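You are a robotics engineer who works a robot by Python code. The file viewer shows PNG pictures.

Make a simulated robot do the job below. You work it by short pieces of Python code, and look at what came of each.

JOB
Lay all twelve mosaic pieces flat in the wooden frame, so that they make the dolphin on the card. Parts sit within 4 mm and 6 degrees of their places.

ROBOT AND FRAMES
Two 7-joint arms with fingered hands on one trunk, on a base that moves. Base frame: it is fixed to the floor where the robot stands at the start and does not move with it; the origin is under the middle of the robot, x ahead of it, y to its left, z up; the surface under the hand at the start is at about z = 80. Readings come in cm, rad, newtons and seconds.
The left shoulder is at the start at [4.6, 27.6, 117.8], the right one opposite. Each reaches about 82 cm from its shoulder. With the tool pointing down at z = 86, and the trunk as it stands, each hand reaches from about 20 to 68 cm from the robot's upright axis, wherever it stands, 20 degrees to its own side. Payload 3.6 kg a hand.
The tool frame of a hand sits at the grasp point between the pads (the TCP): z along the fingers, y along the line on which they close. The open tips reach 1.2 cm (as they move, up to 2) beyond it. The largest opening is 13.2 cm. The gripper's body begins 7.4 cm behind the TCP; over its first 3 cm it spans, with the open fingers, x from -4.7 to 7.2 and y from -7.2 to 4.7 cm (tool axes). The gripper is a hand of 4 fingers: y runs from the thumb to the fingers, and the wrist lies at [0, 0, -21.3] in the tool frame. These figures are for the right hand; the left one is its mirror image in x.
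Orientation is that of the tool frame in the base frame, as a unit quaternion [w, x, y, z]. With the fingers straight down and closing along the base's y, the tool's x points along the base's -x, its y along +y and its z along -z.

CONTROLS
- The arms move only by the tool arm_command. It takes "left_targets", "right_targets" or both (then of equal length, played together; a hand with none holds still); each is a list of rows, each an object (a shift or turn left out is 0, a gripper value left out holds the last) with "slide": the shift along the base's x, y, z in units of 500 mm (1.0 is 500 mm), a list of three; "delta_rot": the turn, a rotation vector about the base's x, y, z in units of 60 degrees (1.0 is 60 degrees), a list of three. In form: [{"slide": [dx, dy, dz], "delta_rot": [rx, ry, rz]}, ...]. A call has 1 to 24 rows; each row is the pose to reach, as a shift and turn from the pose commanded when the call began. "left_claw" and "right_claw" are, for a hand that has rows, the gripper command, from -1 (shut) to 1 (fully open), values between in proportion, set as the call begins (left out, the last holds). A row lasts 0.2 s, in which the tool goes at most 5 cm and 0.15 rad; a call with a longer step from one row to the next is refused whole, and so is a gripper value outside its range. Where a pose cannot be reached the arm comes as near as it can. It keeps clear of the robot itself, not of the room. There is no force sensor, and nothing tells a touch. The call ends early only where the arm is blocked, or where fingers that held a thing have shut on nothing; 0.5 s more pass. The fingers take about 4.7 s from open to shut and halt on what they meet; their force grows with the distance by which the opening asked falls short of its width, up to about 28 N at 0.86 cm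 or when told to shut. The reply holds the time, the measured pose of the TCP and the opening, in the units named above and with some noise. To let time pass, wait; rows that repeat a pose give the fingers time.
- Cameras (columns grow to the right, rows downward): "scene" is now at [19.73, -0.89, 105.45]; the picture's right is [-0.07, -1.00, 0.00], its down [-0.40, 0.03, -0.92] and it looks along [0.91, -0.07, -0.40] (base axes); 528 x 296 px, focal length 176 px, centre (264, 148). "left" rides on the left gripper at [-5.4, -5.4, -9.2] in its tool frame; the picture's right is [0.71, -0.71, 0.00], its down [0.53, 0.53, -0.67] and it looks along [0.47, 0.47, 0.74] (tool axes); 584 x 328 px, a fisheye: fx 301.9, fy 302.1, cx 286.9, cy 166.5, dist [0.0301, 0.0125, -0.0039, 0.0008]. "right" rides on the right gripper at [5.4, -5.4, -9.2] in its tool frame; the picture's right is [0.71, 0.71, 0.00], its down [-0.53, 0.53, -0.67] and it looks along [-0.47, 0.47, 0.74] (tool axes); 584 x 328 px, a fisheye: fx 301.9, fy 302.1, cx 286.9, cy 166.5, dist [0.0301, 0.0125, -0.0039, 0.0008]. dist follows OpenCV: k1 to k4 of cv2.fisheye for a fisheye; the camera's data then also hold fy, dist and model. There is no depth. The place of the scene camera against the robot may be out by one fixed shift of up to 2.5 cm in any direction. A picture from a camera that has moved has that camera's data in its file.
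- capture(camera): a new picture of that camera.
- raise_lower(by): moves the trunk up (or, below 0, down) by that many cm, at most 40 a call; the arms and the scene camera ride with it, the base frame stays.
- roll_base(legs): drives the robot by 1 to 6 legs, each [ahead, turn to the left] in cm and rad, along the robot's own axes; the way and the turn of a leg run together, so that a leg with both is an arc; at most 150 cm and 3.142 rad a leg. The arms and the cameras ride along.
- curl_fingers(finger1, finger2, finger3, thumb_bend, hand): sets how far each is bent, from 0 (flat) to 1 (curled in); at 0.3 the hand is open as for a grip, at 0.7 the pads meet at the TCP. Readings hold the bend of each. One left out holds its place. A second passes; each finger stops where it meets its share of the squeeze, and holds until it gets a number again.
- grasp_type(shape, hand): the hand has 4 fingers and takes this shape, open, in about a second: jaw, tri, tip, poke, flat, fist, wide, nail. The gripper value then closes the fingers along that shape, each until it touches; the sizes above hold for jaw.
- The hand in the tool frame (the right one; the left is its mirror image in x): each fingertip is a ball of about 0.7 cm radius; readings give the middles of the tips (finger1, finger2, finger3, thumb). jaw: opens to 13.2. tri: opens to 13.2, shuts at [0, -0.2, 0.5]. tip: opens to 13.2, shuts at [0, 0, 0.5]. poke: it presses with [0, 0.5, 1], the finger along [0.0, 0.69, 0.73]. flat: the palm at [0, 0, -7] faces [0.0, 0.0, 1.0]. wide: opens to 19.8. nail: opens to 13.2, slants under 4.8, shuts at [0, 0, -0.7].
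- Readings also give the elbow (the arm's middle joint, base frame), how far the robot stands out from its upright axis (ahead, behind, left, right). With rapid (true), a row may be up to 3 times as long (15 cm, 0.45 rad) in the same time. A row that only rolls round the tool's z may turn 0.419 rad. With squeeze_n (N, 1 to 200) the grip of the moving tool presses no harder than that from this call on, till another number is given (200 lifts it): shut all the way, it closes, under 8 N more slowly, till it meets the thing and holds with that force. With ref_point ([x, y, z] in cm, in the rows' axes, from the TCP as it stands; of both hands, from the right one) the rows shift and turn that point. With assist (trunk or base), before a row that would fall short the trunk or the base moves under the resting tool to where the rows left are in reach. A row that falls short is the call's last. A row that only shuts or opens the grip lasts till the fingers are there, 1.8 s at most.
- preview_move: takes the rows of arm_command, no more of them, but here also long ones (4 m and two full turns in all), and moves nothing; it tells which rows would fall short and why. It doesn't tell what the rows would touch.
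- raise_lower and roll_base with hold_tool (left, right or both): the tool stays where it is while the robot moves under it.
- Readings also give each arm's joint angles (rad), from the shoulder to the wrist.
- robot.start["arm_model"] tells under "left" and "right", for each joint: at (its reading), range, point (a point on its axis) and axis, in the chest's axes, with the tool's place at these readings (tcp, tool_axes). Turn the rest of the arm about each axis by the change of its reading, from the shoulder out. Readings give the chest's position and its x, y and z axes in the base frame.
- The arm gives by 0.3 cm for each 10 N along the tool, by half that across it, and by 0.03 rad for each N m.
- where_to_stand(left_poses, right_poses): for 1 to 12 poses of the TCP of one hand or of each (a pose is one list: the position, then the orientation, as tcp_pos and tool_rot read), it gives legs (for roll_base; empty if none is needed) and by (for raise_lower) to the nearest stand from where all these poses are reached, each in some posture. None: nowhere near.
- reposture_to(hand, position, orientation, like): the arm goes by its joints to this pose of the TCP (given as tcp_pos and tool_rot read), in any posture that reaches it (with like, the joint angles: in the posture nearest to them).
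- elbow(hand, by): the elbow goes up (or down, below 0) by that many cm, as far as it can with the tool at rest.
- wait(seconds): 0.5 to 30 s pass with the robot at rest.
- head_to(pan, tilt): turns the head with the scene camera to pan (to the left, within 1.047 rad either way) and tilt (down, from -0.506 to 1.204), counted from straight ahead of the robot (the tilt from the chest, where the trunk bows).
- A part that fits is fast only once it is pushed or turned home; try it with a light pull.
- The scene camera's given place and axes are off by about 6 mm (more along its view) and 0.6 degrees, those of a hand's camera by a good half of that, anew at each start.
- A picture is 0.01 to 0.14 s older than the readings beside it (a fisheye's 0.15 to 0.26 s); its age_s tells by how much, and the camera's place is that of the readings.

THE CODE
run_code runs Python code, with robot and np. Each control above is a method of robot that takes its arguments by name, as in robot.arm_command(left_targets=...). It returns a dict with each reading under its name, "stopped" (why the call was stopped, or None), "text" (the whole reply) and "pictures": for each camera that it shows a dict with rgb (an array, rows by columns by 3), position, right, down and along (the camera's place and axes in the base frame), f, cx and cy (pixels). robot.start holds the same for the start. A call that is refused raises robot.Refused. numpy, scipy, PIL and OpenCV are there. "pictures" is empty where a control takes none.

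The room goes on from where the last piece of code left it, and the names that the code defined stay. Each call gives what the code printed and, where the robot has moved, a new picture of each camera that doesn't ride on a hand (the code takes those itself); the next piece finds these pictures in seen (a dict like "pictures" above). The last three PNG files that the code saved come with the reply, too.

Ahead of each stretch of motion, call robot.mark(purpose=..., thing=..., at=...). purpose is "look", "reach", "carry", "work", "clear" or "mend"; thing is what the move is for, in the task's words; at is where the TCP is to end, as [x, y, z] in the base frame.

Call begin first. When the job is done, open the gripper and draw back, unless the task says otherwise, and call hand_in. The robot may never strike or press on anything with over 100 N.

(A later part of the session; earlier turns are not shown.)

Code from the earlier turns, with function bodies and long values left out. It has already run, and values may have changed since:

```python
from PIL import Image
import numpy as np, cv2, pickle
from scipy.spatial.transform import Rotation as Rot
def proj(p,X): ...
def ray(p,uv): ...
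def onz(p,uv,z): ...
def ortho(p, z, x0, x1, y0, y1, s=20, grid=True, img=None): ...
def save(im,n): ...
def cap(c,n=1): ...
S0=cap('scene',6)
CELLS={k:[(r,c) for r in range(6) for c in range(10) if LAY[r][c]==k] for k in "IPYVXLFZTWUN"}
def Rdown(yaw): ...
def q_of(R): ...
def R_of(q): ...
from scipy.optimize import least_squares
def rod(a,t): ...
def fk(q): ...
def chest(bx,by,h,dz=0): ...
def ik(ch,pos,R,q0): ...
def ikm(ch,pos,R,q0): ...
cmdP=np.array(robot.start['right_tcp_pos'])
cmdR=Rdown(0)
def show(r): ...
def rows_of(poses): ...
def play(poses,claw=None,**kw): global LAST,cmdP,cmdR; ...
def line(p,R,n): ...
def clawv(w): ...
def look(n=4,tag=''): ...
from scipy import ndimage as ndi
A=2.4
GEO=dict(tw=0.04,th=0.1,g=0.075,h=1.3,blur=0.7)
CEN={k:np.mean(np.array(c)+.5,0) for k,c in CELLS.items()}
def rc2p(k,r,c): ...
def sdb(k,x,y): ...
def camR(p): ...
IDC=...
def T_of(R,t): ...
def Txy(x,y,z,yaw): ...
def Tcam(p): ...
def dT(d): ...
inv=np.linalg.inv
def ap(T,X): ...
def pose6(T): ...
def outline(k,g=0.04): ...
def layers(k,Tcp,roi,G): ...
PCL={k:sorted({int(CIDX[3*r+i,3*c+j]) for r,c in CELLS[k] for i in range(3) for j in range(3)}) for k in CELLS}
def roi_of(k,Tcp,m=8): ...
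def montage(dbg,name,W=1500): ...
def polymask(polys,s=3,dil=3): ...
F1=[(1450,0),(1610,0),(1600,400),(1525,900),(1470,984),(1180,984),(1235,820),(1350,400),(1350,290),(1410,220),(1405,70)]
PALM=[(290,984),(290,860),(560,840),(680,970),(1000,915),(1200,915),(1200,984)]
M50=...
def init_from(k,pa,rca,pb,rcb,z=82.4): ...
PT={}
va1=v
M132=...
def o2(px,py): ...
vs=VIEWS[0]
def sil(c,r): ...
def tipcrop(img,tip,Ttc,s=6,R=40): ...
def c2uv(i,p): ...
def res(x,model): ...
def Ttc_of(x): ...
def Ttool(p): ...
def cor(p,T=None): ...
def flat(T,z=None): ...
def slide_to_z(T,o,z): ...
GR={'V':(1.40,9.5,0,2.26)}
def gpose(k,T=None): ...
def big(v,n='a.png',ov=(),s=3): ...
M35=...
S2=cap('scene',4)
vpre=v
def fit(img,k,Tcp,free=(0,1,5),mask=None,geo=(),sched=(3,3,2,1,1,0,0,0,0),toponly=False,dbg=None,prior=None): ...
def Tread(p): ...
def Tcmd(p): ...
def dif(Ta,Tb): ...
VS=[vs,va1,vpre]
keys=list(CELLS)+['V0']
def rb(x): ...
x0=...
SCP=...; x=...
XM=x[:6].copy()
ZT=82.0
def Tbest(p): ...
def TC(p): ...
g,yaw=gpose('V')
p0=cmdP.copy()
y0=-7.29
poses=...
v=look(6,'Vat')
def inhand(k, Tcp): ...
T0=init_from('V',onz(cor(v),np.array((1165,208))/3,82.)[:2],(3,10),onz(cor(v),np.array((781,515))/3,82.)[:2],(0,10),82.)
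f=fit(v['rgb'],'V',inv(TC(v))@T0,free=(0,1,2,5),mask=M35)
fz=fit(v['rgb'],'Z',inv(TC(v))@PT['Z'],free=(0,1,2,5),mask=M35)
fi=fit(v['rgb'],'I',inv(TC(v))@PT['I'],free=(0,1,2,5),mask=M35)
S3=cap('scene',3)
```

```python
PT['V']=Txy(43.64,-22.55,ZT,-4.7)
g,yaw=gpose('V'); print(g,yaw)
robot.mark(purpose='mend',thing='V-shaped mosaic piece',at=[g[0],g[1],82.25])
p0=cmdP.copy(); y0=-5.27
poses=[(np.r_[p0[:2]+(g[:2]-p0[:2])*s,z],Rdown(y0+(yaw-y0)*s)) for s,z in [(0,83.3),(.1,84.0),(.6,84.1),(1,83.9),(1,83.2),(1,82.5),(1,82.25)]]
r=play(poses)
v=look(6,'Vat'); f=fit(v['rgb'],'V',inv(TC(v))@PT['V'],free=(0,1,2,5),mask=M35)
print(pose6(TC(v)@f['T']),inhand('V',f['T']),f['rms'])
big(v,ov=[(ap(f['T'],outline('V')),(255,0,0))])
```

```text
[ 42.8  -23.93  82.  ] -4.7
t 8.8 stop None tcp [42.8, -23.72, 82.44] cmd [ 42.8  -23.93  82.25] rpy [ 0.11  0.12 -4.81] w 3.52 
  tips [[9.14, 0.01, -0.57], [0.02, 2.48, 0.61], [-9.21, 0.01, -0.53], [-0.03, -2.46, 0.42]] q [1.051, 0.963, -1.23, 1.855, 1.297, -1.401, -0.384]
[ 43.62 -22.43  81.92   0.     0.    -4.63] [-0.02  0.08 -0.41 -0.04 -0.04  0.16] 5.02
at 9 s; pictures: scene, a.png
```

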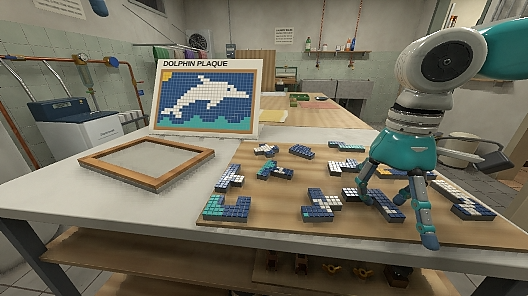

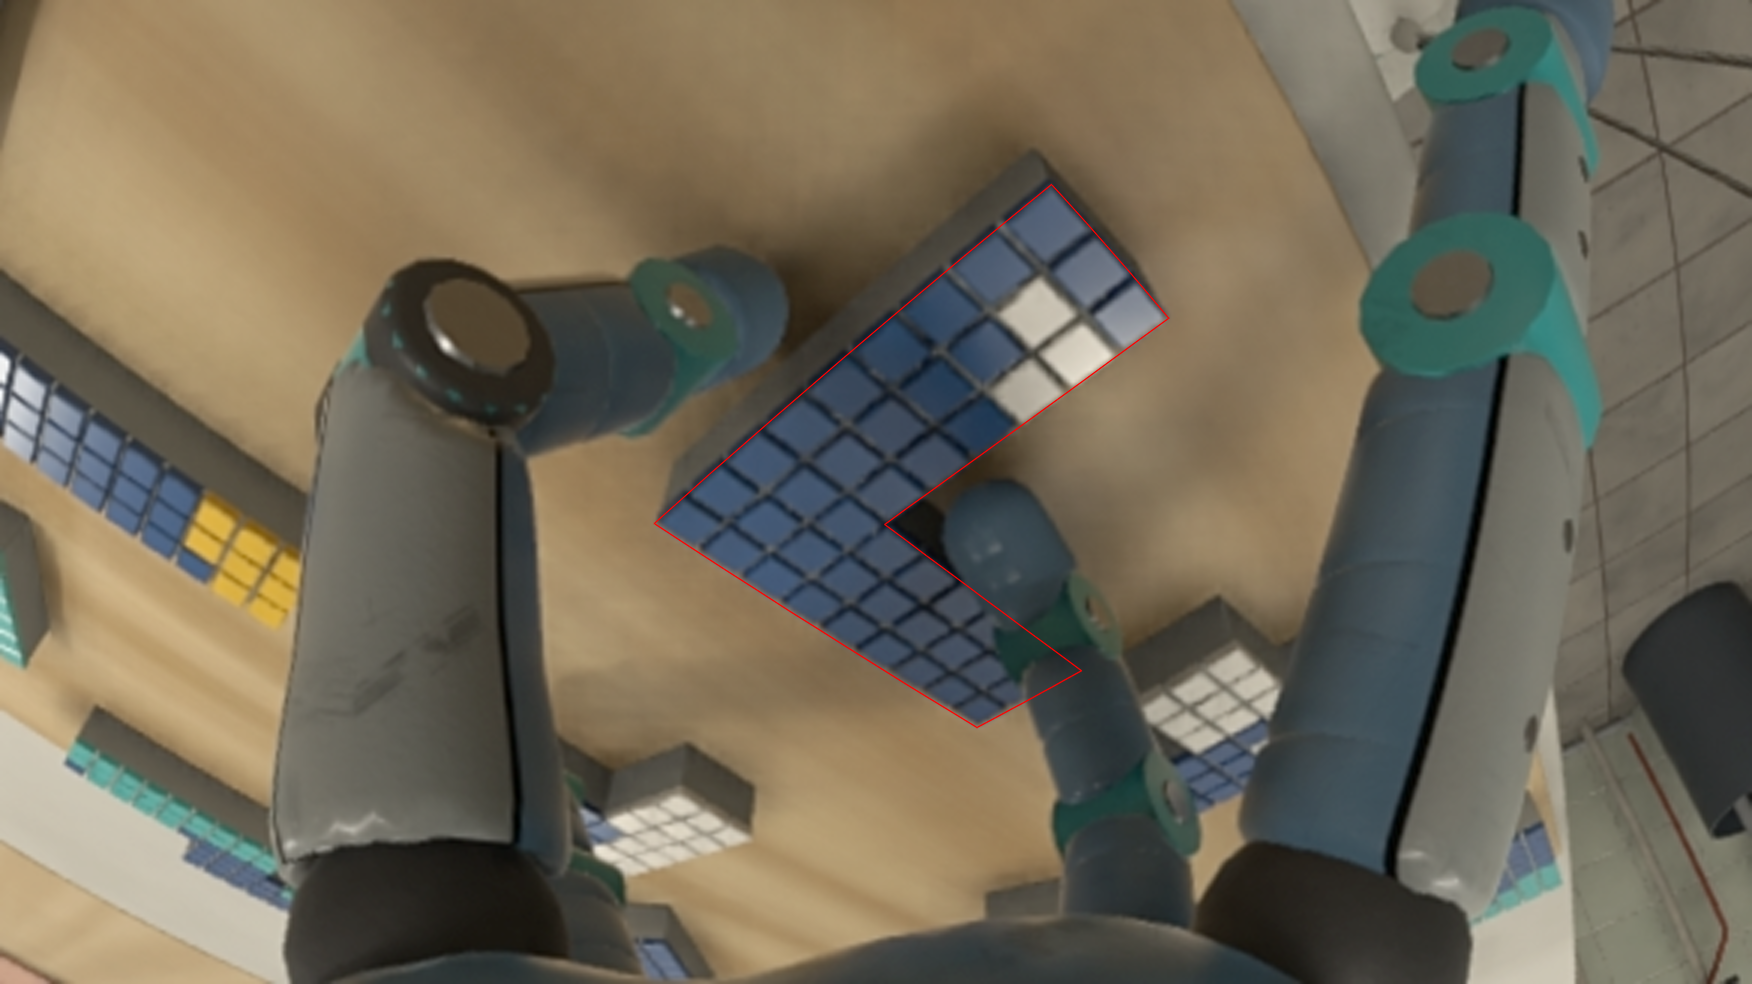

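```python
robot.mark(purpose='reach',thing='V-shaped mosaic piece',at=list(cmdP+[0,.05,-.2]))
r=play([(cmdP+[0,.05,-.2],cmdR)]*4,claw=-1,squeeze_n=12); print(r['right_bend'])
M23=polymask([[(x+5,y) for x,y in F1],PALM,[(272,870),(315,520),(350,380),(410,285),(470,270),(540,300),(660,290),(760,270),(810,295),(830,340),(780,405),(690,460),(565,480),(580,770),(630,880),(650,984),(290,984)],[(905,500),(930,460),(985,450),(1020,480),(1110,620),(1140,750),(1190,830),(1190,930),(1050,930),(1035,800),(1000,680),(955,590)]])
v=look(6,'Vgrip'); f=fit(v['rgb'],'V',f['T'],free=range(6),mask=M23)
print(pose6(TC(v)@f['T']),inhand('V',f['T']),f['rms'])
big(v,ov=[(ap(f['T'],outline('V')),(255,0,0))])
```

```text
t 10.0 stop None tcp [42.73, -23.89, 82.29] cmd [ 42.8  -23.88  82.05] rpy [ 0.11  0.12 -4.81] w 1.92 
  tips [[8.68, -0.02, -0.27], [0.0, 1.52, 0.49], [-8.65, -0.02, -0.27], [-0.06, -1.54, 0.5]] q [1.047, 0.962, -1.232, 1.854, 1.293, -1.398, -0.384]
[0.14, 0.65, 0.14, 0.64]
[ 43.66 -22.47  81.94  -0.5    0.95  -4.56] [ 0.05  0.06 -0.16 -0.54  0.89  0.2 ] 5.16
at 10 s; pictures: scene, a.png
```

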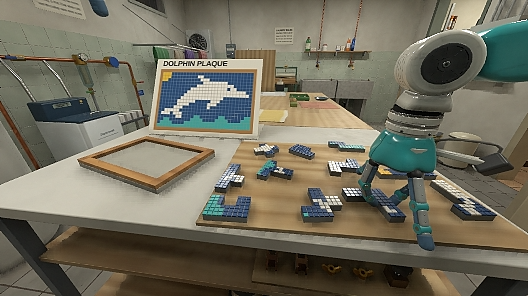

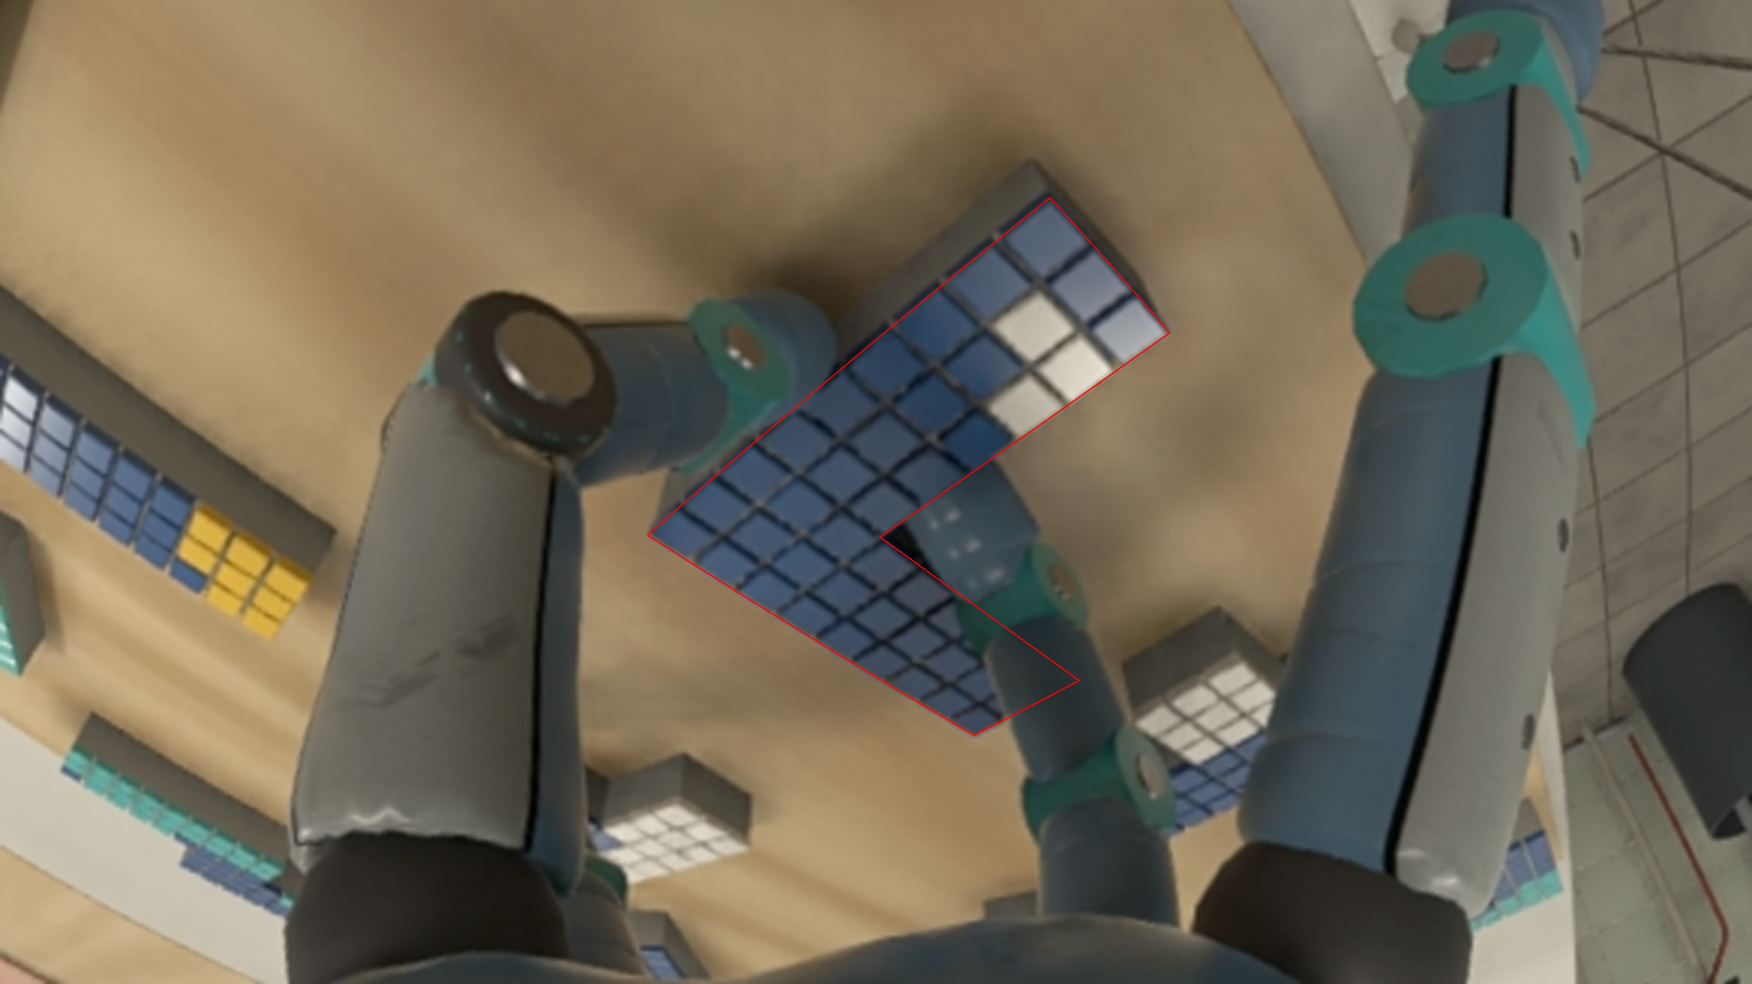

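```python
robot.mark(purpose='carry',thing='V-shaped mosaic piece',at=[63,16,83])
r=play(line([42.8,-24.5,90],cmdR,6))
M23=polymask([F1,PALM,[(288,850),(330,600),(380,420),(440,320),(500,288),(580,315),(690,305),(775,285),(820,305),(838,350),(790,410),(690,472),(585,490),(585,770),(630,880),(650,984),(290,984)],[(912,515),(995,455),(1040,530),(1088,590),(1090,630),(1130,730),(1178,800),(1180,930),(1040,930),(1020,800),(985,660),(955,600)]])
v=look(6,'Vlift'); f=fit(v['rgb'],'V',f['T'],free=range(6),mask=M23)
print(inhand('V',f['T']),f['rms'])
big(v,ov=[(ap(f['T'],outline('V')),(255,0,0))])
```

```text
t 11.6 stop None tcp [42.86, -24.56, 90.24] cmd [ 42.8 -24.5  90. ] rpy [ 0.11  0.   -4.81] w 1.9 
  tips [[7.67, 0.03, 0.43], [0.0, 1.52, 0.49], [-7.72, 0.05, 0.4], [-0.06, -1.54, 0.5]] q [1.15, 1.049, -1.14, 1.941, 1.442, -1.52, -0.374]
[ 0.06  0.08 -0.11 -0.59  2.12  0.12] 6.28
at 12 s; pictures: scene, a.png
```

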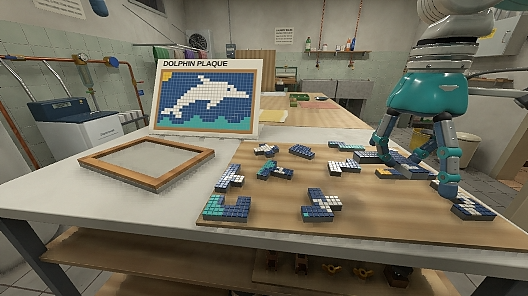

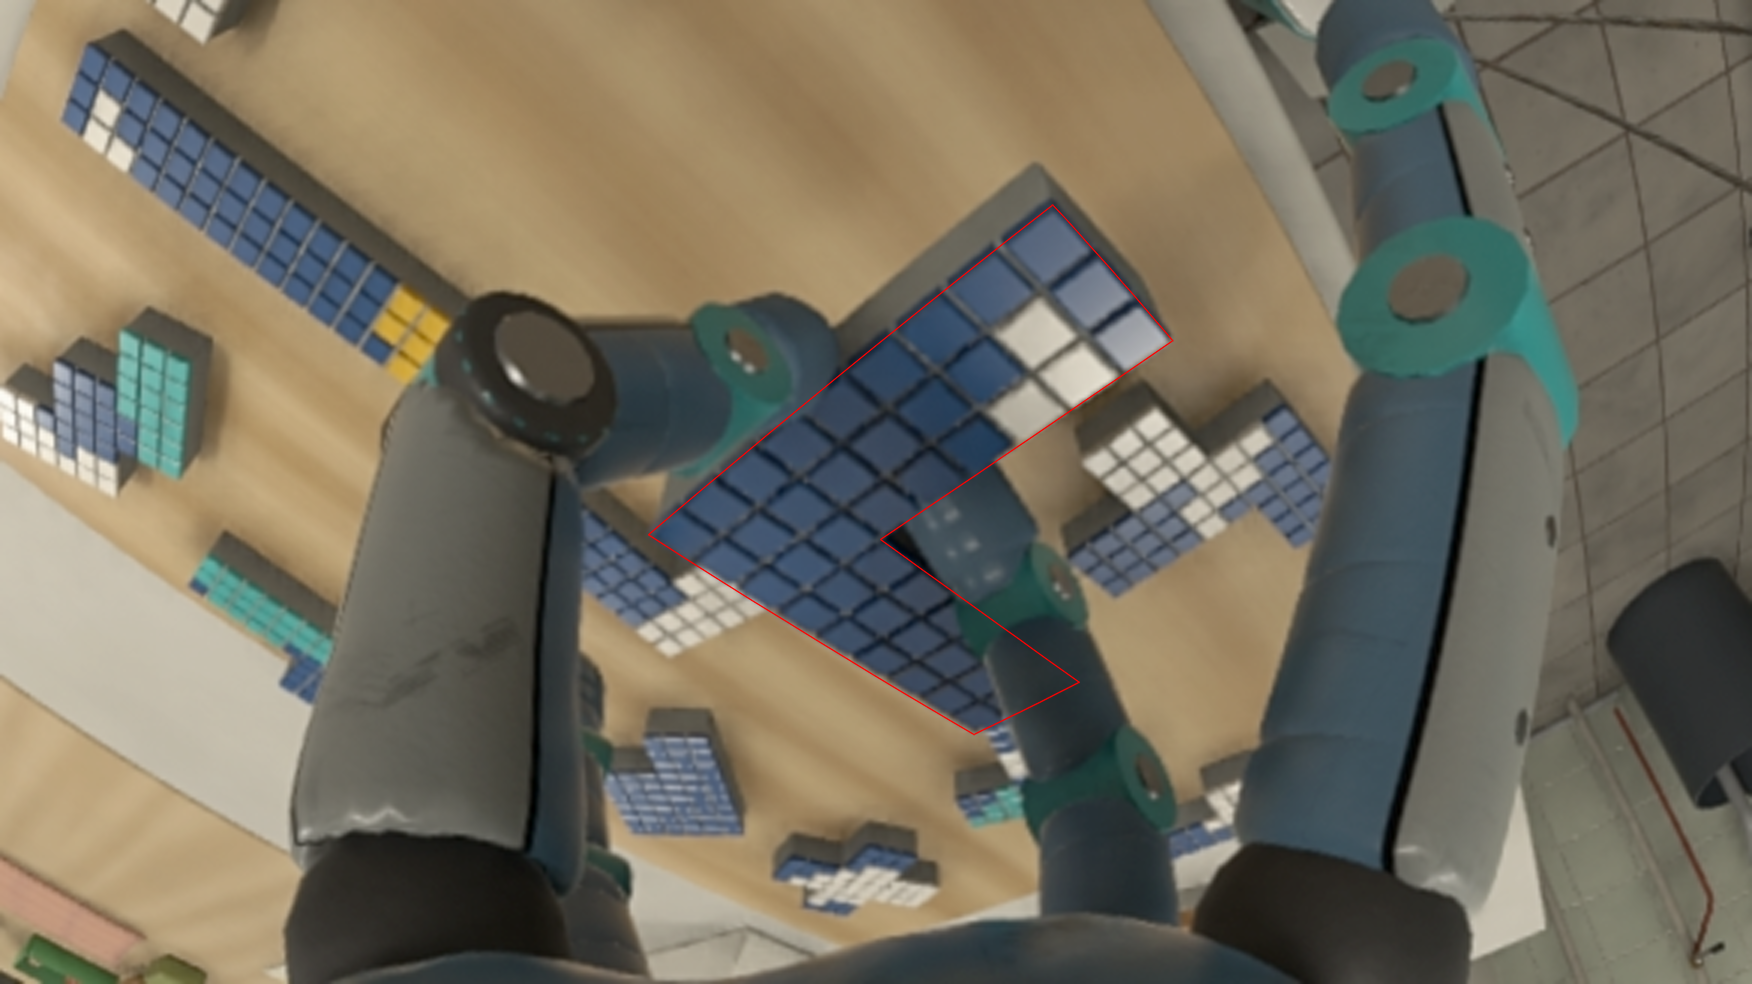

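```python
for i in range(2):
    r=robot.wait(seconds=1.0); LAST=r; show(r)
    v=look(6,'Vlift'); f=fit(v['rgb'],'V',f['T'],free=range(6),mask=M23,sched=(2,1,0,0,0))
    print(inhand('V',f['T']),f['rms'])
fV=f
v['fits']={}
for k in 'IWNPXF':
    f=fit(v['rgb'],k,inv(TC(v))@PT[k],free=(0,1,2,5),mask=M23&M132|M23&(np.arange(584)<400)); v['fits'][k]=f; print(k,dif(TC(v)@f['T'],PT[k]),f['rms'])
# the card
for uv in [(100,915),(1290,985)]: print('card foot (scene, raw)',onz(S0,np.array(uv)/11+[140,50],80.3))
print('card foot (hand)',onz(cor(vs),(230+548/7,110+1285/7),80.3),onz(cor(vs),(230,110+905/7),80.3))
```

```text
t 12.6 stop None tcp [42.86, -24.56, 90.22] cmd [ 42.8 -24.5  90. ] rpy [ 0.11  0.12 -4.81] w 1.9 
  tips [[7.55, -0.04, 0.42], [0.0, 1.52, 0.49], [-7.61, 0.02, 0.44], [-0.06, -1.54, 0.5]] q [1.15, 1.049, -1.14, 1.941, 1.442, -1.52, -0.374]
[ 0.06  0.08 -0.11 -0.64  2.1   0.13] 6.34
t 13.6 stop None tcp [42.86, -24.56, 90.22] cmd [ 42.8 -24.5  90. ] rpy [ 0.11  0.12 -4.81] w 1.9 
  tips [[7.55, -0.04, 0.42], [0.0, 1.52, 0.49], [-7.61, 0.02, 0.44], [-0.06, -1.54, 0.5]] q [1.15, 1.049, -1.14, 1.941, 1.442, -1.52, -0.374]
[ 0.06  0.08 -0.11 -0.64  2.11  0.13] 6.41
I [ 0.08 -0.   -0.04 -0.    0.    0.29] 6.22
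W [ 0.09  0.03 -0.05 -0.    0.    0.16] 8.42
N [-0.02  0.03  0.   -0.    0.   -0.38] 5.34
P [ 0.37  0.15 -0.21 -0.    0.    0.44] 10.24
X [-0.08 -0.06 -0.01 -0.    0.   -0.18] 5.74
F [ 0.07  0.05 -0.12 -0.   -0.    0.05] 5.57
card foot (scene, raw) [97.63 44.69 80.3 ]
card foot (scene, raw) [86.1  -3.07 80.3 ]
card foot (hand) [85.92 37.9  80.3 ] [79.67  5.31 80.3 ]
at 14 s; pictures: scene
```

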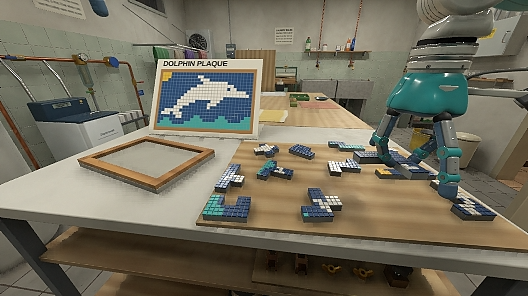

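```python
robot.mark(purpose='carry',thing='V-shaped mosaic piece',at=[57,23,95])
r=robot.raise_lower(by=5); show(r)
r=robot.roll_base(legs=[[3,1.32],[20.5,0],[1.0,-0.79]]); LAST=r; print(r['text'],r['stopped'])
cmdP=np.array(r['right_tcp_pos']); cmdR=Rdown(pose6(T_of(R_of(r['right_tool_rot'])*Rdown(0).inv(),[0,0,0]))[5])
v=look(6,'drv'); print(pose6(Ttool(v)))
f=fit(v['rgb'],'V',fV['T'],free=range(6),mask=M23,sched=(2,1,0,0,0)); print(inhand('V',f['T']),f['rms']); fV=f
big(v,ov=[(ap(f['T'],outline('V')),(255,0,0))])
save(ortho(cor(v),82,46,84,5,48,30),'b.png')
```

```text
t 14.8 stop None tcp [42.77, -24.31, 95.16] cmd [ 42.8 -24.5  90. ] rpy [ 0.11  0.12 -4.81] w 1.9 
  tips [[7.55, -0.04, 0.42], [0.0, 1.52, 0.49], [-7.61, 0.02, 0.44], [-0.06, -1.54, 0.5]] q [1.023, 0.984, -0.977, 1.922, 1.374, -1.637, -0.401]
t: 22.2
left_tcp_pos: [35.56, 58.19, 115.38]
left_tool_rot: [-0.002, -0.262, 0.965, -0.001]
left_width: 13.19
left_shape: jaw
left_bend: [0.3, 0.3, 0.3, 0.3]
left_fingertips: [[-7.32, 0.01, 0.45], [-0.04, 7.33, 0.53], [7.26, 0.0, 0.44], [-0.1, -7.32, 0.5]]
left_joint angles: [1.532, 0.93, -0.953, 1.824, -1.344, 1.866, -0.305]
left_elbow: [13.49, 74.32, 127.96]
right_tcp_pos: [57.59, 21.99, 95.25]
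right_tool_rot: [-0.001, -0.219, 0.976, 0.001]
right_width: 1.9
right_shape: tip
right_bend: [0.26, 0.65, 0.26, 0.64]
right_fingertips: [[7.55, -0.04, 0.42], [0.0, 1.52, 0.49], [-7.61, 0.02, 0.44], [-0.06, -1.54, 0.5]]
right_joint angles: [1.025, 0.984, -0.977, 1.922, 1.377, -1.639, -0.401]
right_elbow: [56.05, -7.1, 115.19]
trunk travel left (down, up): [-48.4, 19.1]
robot x, y, heading: [7.97, 21.65, 0.53]
stands out: [51.3, 25.2, 50.0, 55.4]
chest position: [8.65, 21.61, 120.71]
chest axes: [[0.8632, 0.5047, -0.0143], [-0.5047, 0.8633, 0.0], [0.0124, 0.0072, 0.9999]]
head pan, tilt: [-0.073, 0.41] None
[  57.7    21.73   95.06 -179.97   -0.17 -154.66]
[ 0.06  0.06 -0.1  -0.75  2.37  0.2 ] 6.5
at 22 s; pictures: scene, a.png, b.png
```

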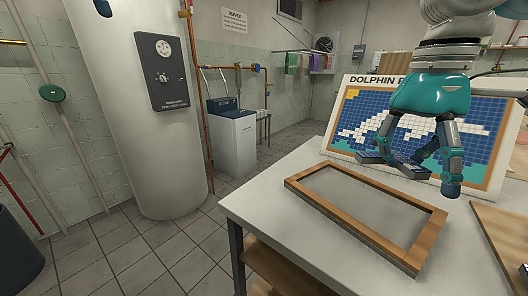

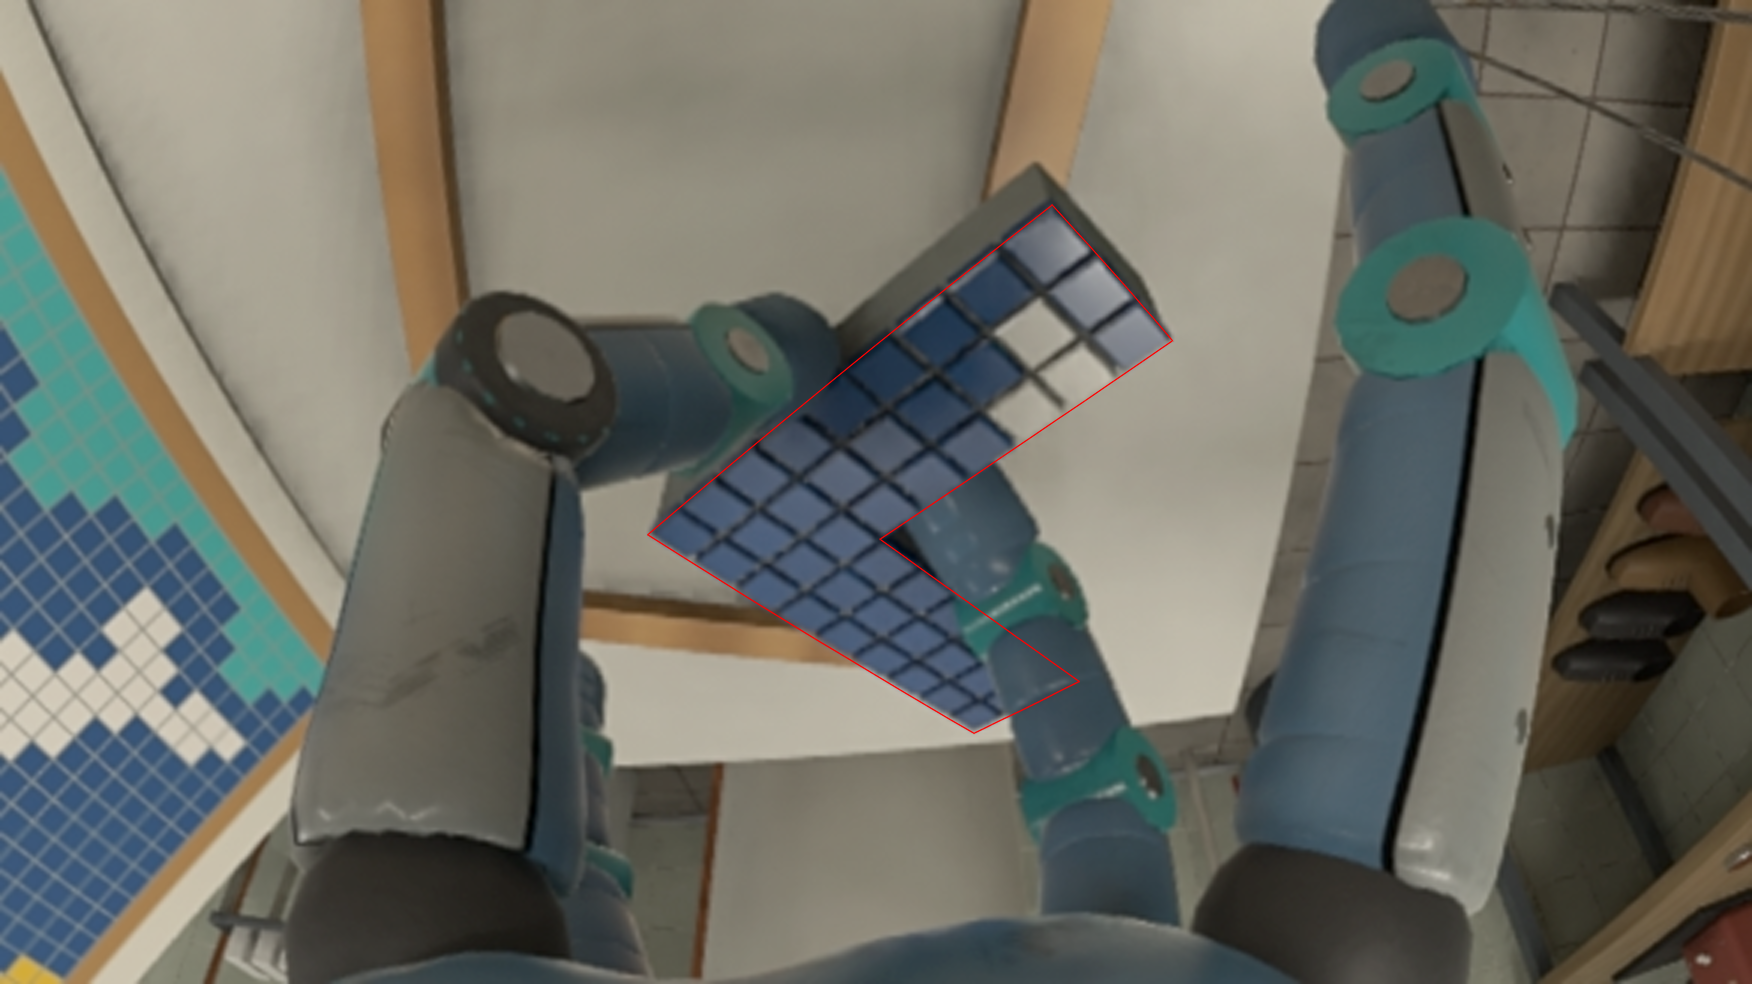

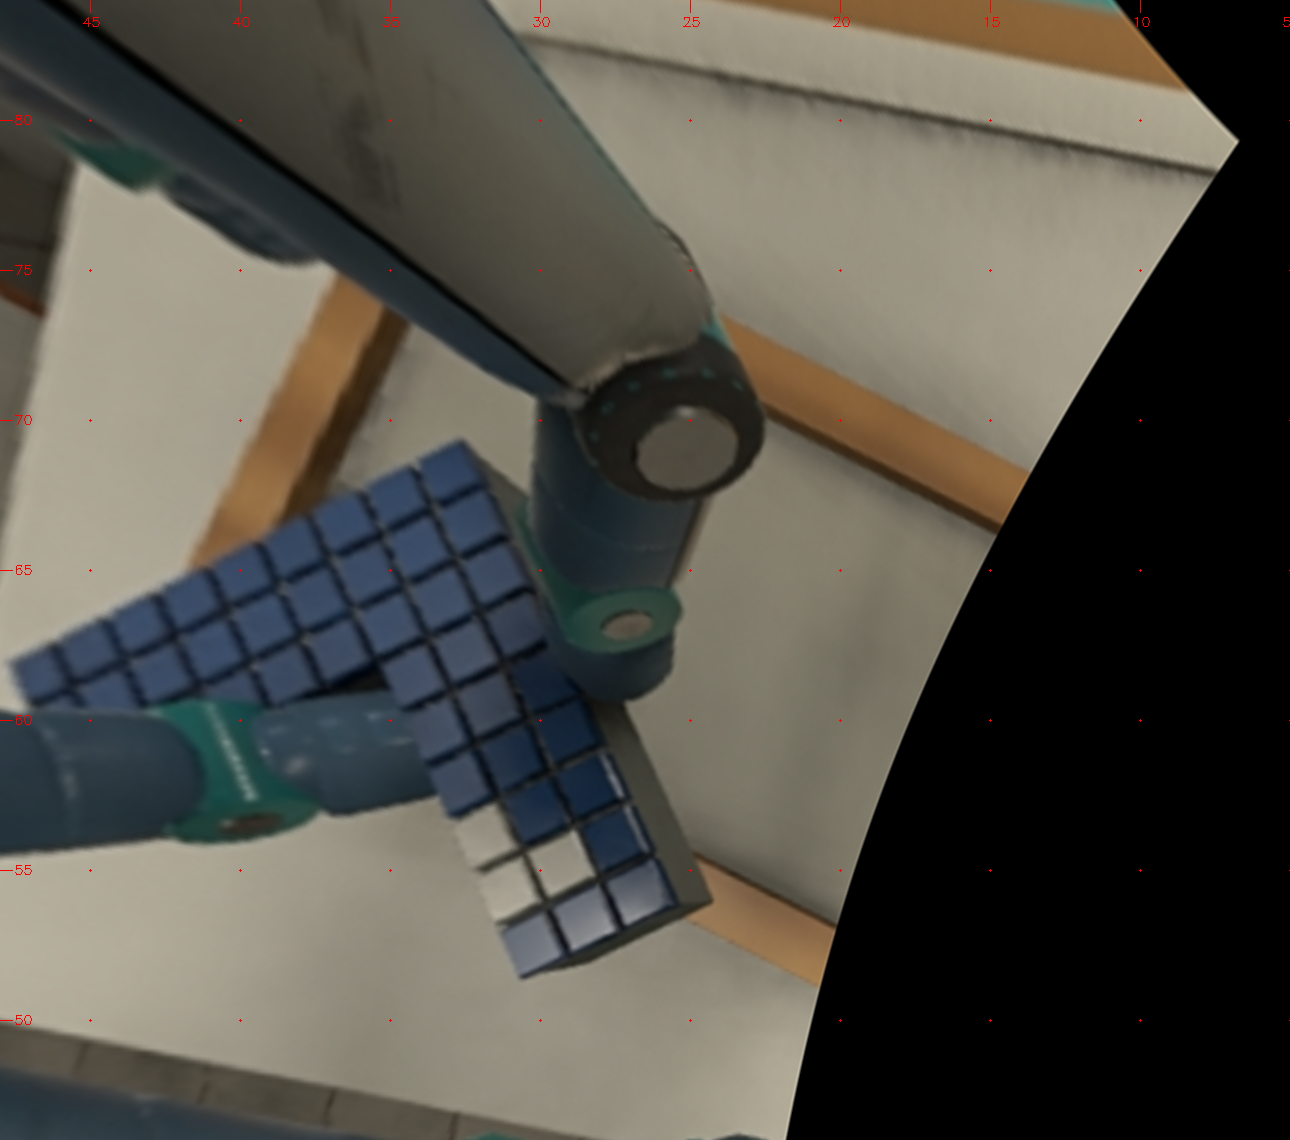

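```python
FG=np.array([7.33,12.13,2.0,0.7])
def fpoint(side,s,typ,G):
    # side 0 top,1 left,2 bottom,3 right ; typ 0 inner top,1 inner bottom,2 outer top,3 outer bottom
    n=[(1,0),(0,1),(-1,0),(0,-1)][side]; n=np.array(n+(0,),float); t=np.array([-n[1],n[0],0])
    d=G[side%2]+(G[2] if typ>1 else 0); return n*d+t*s+[0,0,-G[3]*(typ%2)],n,t
def piece_mask(k,Tcp,dil=4,h=1.36,g=0.):
    m=np.zeros((328,584),np.uint8); O=outline(k,g); O=np.vstack([np.linspace(a,b,8) for a,b in zip(O,np.roll(O,-1,0))])
    for z in np.linspace(0,-h,14): cv2.fillPoly(m,[np.int32(proj(IDC,ap(Tcp,O+[0,0,z]))*8)],1,8,3)
    if dil: m=cv2.dilate(m,np.ones((2*dil+1,2*dil+1),np.uint8))
    return m>0
def frame_edges(img,Tcf,G,mask,rng):
    o=inv(Tcf)[:3,3]; out=[]; imf=img.astype(np.float32)
    for side in range(4):
        Lh=G[1-side%2]
        for typ in range(4):
            for s in np.arange(-Lh+.4,Lh-.4,.35):
                X,n,t=fpoint(side,s,typ,G); fac=((o-X)@n)*(1 if typ>1 else -1)>0
                if typ%2 and not fac: continue
                Xc=ap(Tcf,X)
                if Xc[2]<1: continue
                uv=proj(IDC,Xc); tt=proj(IDC,ap(Tcf,X+t*.05))-uv; tt/=np.linalg.norm(tt); nn=np.array([-tt[1],tt[0]])
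                if nn@(proj(IDC,ap(Tcf,X+n*.05*(1 if typ<2 else -1)))-uv)<0: nn=-nn   # toward the rim's top
                wall=abs(nn@(proj(IDC,ap(Tcf,fpoint(side,s,typ^1,G)[0]))-uv))
                if fac and wall<4.5: continue
                d=np.arange(-rng-3,rng+3.01,.25); Pp=uv+d[:,None,None]*nn+np.arange(-2,3)[None,:,None]*tt
                if Pp.min()<1 or Pp[...,0].max()>582 or Pp[...,1].max()>326: continue
                if not mask[Pp[...,1].astype(int),Pp[...,0].astype(int)].all(): continue
                pr=cv2.remap(imf,Pp[...,0].astype(np.float32),Pp[...,1].astype(np.float32),cv2.INTER_LINEAR).mean(1)
                ch=(pr[:,0]-pr[:,2])/(pr[:,0]+pr[:,2]+10)
                if fac and typ%2==0: sc=np.gradient(ndi.gaussian_filter1d(pr[:,0],2))*(ch>.2)/100
                else: sc=np.gradient(ndi.gaussian_filter1d(ch,2))*2
                i=12+np.argmax(sc[12:-12])
                if sc[i]<.01: continue
                e=d[i]
                for it in range(3):
                    dd=e+np.linspace(-2.25,2.25,19); q=np.stack([np.interp(dd,d,pr[:,c]**1.5) for c in range(3)],1); a,b=q[:2].mean(0),q[-2:].mean(0)
                    al=(q-a)@(b-a)/((b-a)@(b-a)+1e-6); e=e+np.clip((.5-al.mean())*4.75,-1,1)
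                out.append((side,typ,uv+e*nn))
    return out
def edge_res(E,Tcf,G):
    if not E: return np.zeros(0)
    Ti=inv(Tcf); d=ray(IDC,np.array([e[2] for e in E]))@Ti[:3,:3].T
    N={}
    for sd in range(4):
        for ty in range(4):
            X,n,t=fpoint(sd,0,ty,G); m=np.cross(X-Ti[:3,3],t); N[sd,ty]=m/np.linalg.norm(m)
    return 302*(d*np.array([N[e[0],e[1]] for e in E])).sum(1)
def drawE(v,E,n='a.png',ov=()):
    big(v,n,ov); im=np.array(Image.open(n))
    for e in E: cv2.circle(im,tuple(np.int32((e[2]+.5)*3)),2,[(255,0,0),(0,255,0),(0,0,255),(255,0,255)][e[1]],-1)
    save(im,n)
FT=Txy(64.45,26.9,82,-27.2)
vd=v; vd['mask']=M23&M132&~piece_mask('V',fV['T'])|(M23&(np.arange(584)<190)); vs['mask']=M132
for rng in (6,3,2):
    for p in (vs,vd): p['E']=frame_edges(p['rgb'],inv(TC(p))@FT,FG,p['mask'],rng if p is vd else 2.5)
    def rf(x): return np.r_[np.concatenate([edge_res(p['E'],inv(TC(p)@dT(x[8:]*(p is vd)))@Txy(*x[:4]),x[4:8])/.4 for p in (vs,vd)]),x[8:11]/.15,x[11:]/.002]
    s=least_squares(rf,np.r_[pose6(FT)[[0,1,2,5]],FG,np.zeros(6)],loss='soft_l1'); FT=Txy(*s.x[:4]); FG=s.x[4:8]; print(s.x,len(s.fun),s.cost)
drawE(vd,vd['E']); drawE(vs,vs['E'],'b.png')
```

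```text
[ 64.54  26.83  81.47 -26.88   7.44  12.12   2.02   1.     0.07  -0.04   0.04   0.     0.    -0.  ] 203 4.574142260174274
[ 64.55  26.85  81.45 -26.9    7.43  12.12   2.04   0.96   0.07  -0.03   0.03   0.     0.    -0.  ] 254 5.763273633257331
[ 64.55  26.85  81.45 -26.89   7.43  12.12   2.04   0.97   0.07  -0.03   0.03   0.     0.    -0.  ] 246 5.7137935710770495
at 22 s; pictures: a.png, b.png
```

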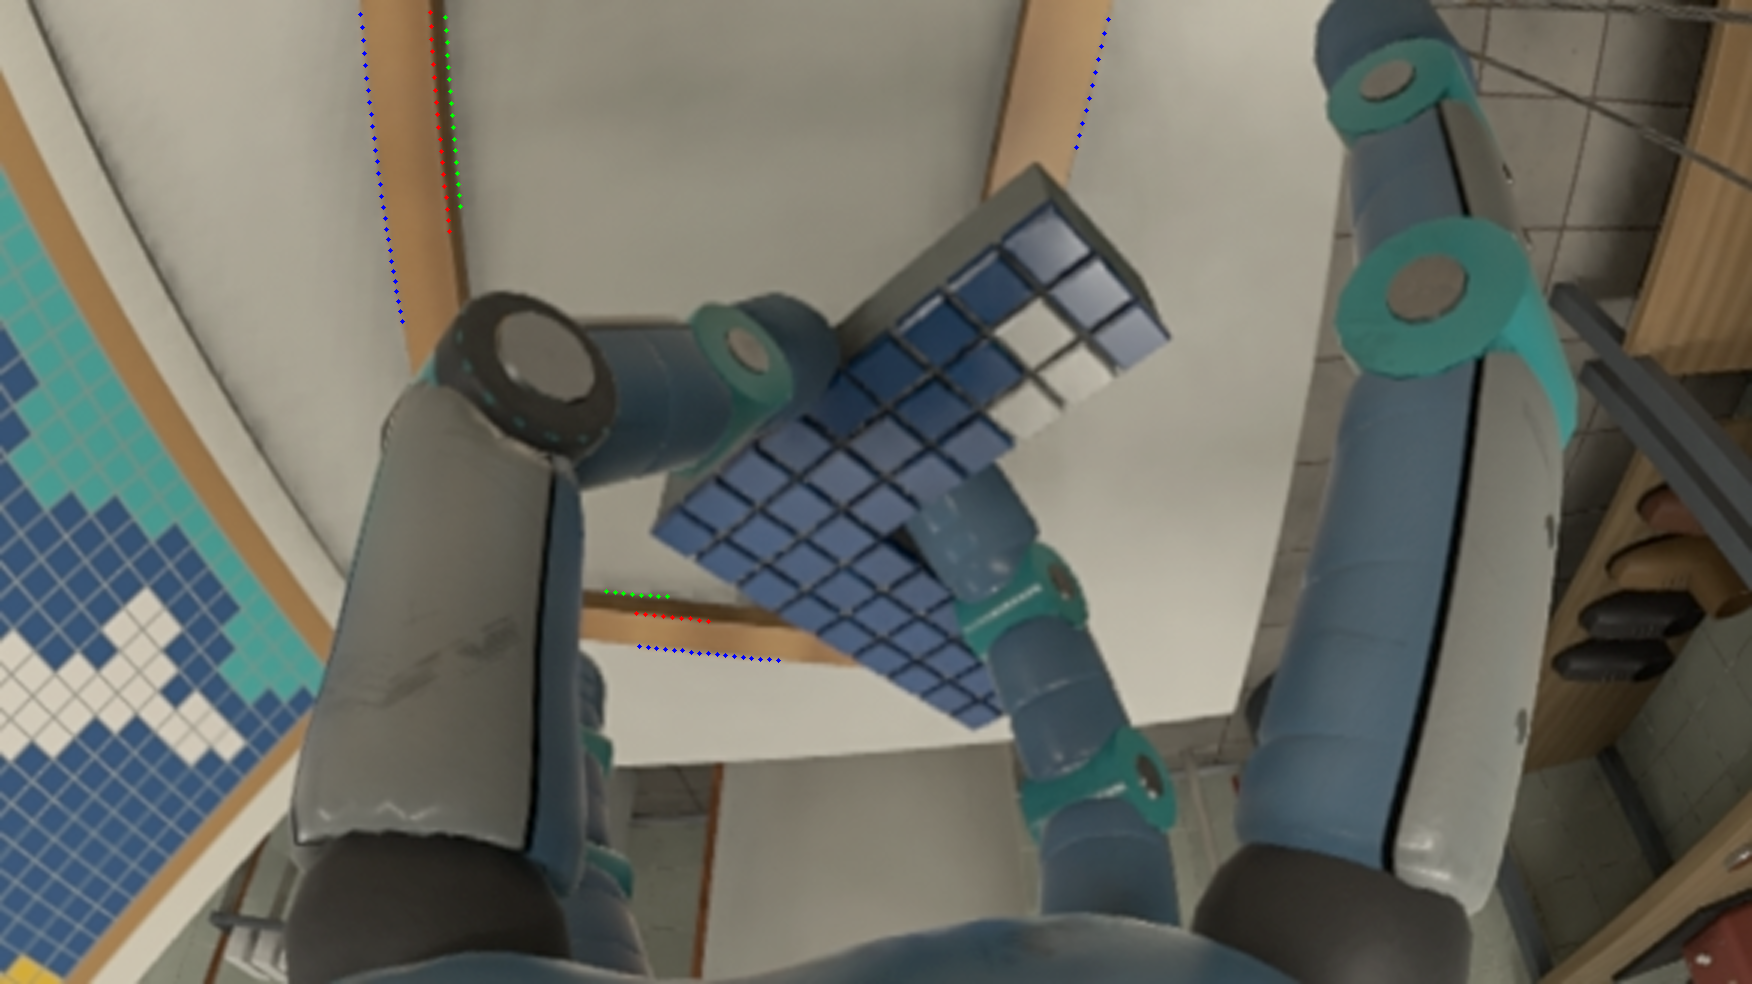

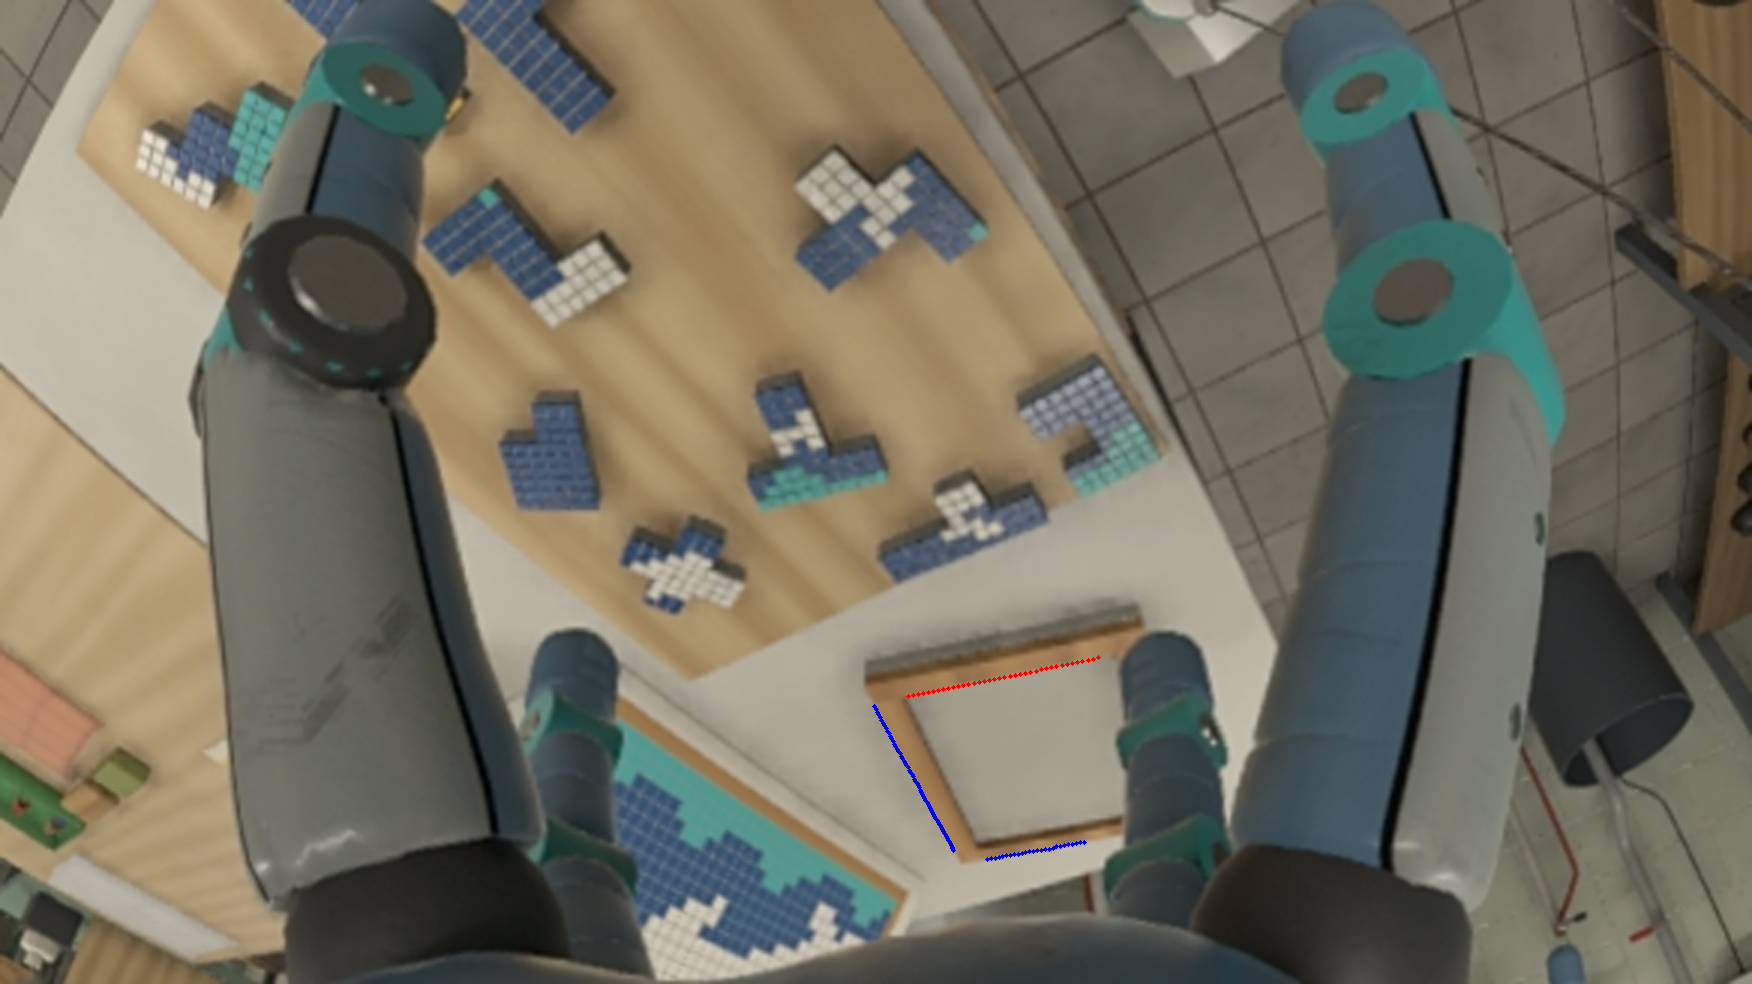

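```python
FT=Txy(64.45,26.75,81.7,-26.9); FG=np.array([7.33,12.13,2.0,0.95])
def Tnom(k,dx=0,dy=0,dyaw=0,lift=0): return Txy((3-CEN[k][0])*A+dx,(5-CEN[k][1])*A+dy,-FG[3]+GEO['h']+lift,dyaw)
def tool_for(Twp,Tcp): T=Twp@inv(Ttc_of(XM)@Tcp); return T[:3,3],Rot.from_matrix(T[:3,:3])
cmdP=np.array([57.65,21.88,95.15])
p,R=tool_for(FT@Tnom('V',lift=2.0),fV['T']); print(p)
robot.mark(purpose='carry',thing='V-shaped mosaic piece',at=list(p-[0,0,1.3]))
r=play(line(p,R,11)); LAST=robot.wait(seconds=.5)
v=look(6,'Vover')
f=fit(v['rgb'],'V',fV['T'],free=range(6),mask=M23,sched=(2,1,0,0,0)); print(inhand('V',f['T']),f['rms']); fV=f
v['mask']=M23&(M132|(np.arange(584)<420))&~piece_mask('V',fV['T']); vo=v
for rng in (10,4,2):
    vo['E']=frame_edges(vo['rgb'],inv(TC(vo))@FT,FG,vo['mask'],rng)
    FV=(vs,vd,vo)
    def rf(x):
        D=x[8:].reshape(-1,6); return np.r_[np.concatenate([edge_res(p['E'],inv((TC(p) if p is vs else Tbest(p)@Ttc_of(XM))@dT(d))@Txy(*x[:4]),x[4:8])/.4 for p,d in zip(FV,D)]),(D[:,:3]/.08).ravel(),(D[:,3:]/.002).ravel(),(x[5]-x[4]-4.8)/.005]
    s=least_squares(rf,np.r_[pose6(FT)[[0,1,2,5]],FG,np.zeros(18)],loss='soft_l1'); FT=Txy(*s.x[:4]); FG=s.x[4:8]; print(s.x,len(s.fun),s.cost)
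    vo['Tc']=Tbest(vo)@Ttc_of(XM)@dT(s.x[-6:])
print('off',dif(inv(FT)@TC(vo)@fV['T'],Tnom('V')))
drawE(vo,vo['E'],ov=[(ap(f['T'],outline('V')),(255,0,0))])
```

```text
[62.9  15.35 84.17]
t 24.7 stop None tcp [62.75, 15.27, 84.28] cmd [62.9  15.35 84.17] rpy [  0.79  -2.29 -27.09] w 1.9 
  tips [[7.55, -0.04, 0.42], [0.0, 1.52, 0.49], [-7.61, 0.02, 0.44], [-0.06, -1.54, 0.5]] q [0.752, 1.021, -0.956, 1.761, 1.152, -1.443, 0.255]
[ 0.05  0.08 -0.09 -1.18  2.07  0.12] 5.17
[ 64.36  26.38  82.   -27.04   7.28  12.08   1.98   0.99   0.04  -0.01  -0.01  -0.     0.     0.    -0.01  -0.01  -0.02   0.     0.     0.    -0.     0.01   0.04  -0.     0.    -0.  ] 356 20.211917917284175
[ 64.35  26.34  82.01 -27.04   7.27  12.07   1.98   1.     0.03  -0.02  -0.01  -0.     0.     0.    -0.02  -0.03  -0.01   0.     0.     0.     0.02   0.03   0.02   0.     0.    -0.  ] 407 40.236404180587854
[ 64.34  26.34  82.01 -27.03   7.27  12.07   1.98   1.     0.03  -0.01  -0.01  -0.     0.     0.    -0.02  -0.02  -0.01   0.     0.     0.     0.02   0.03   0.02   0.     0.    -0.  ] 414 39.4856446992511
off [-0.13  0.44  1.74 -0.36 -0.18  0.28]
at 25 s; pictures: scene, a.png
```

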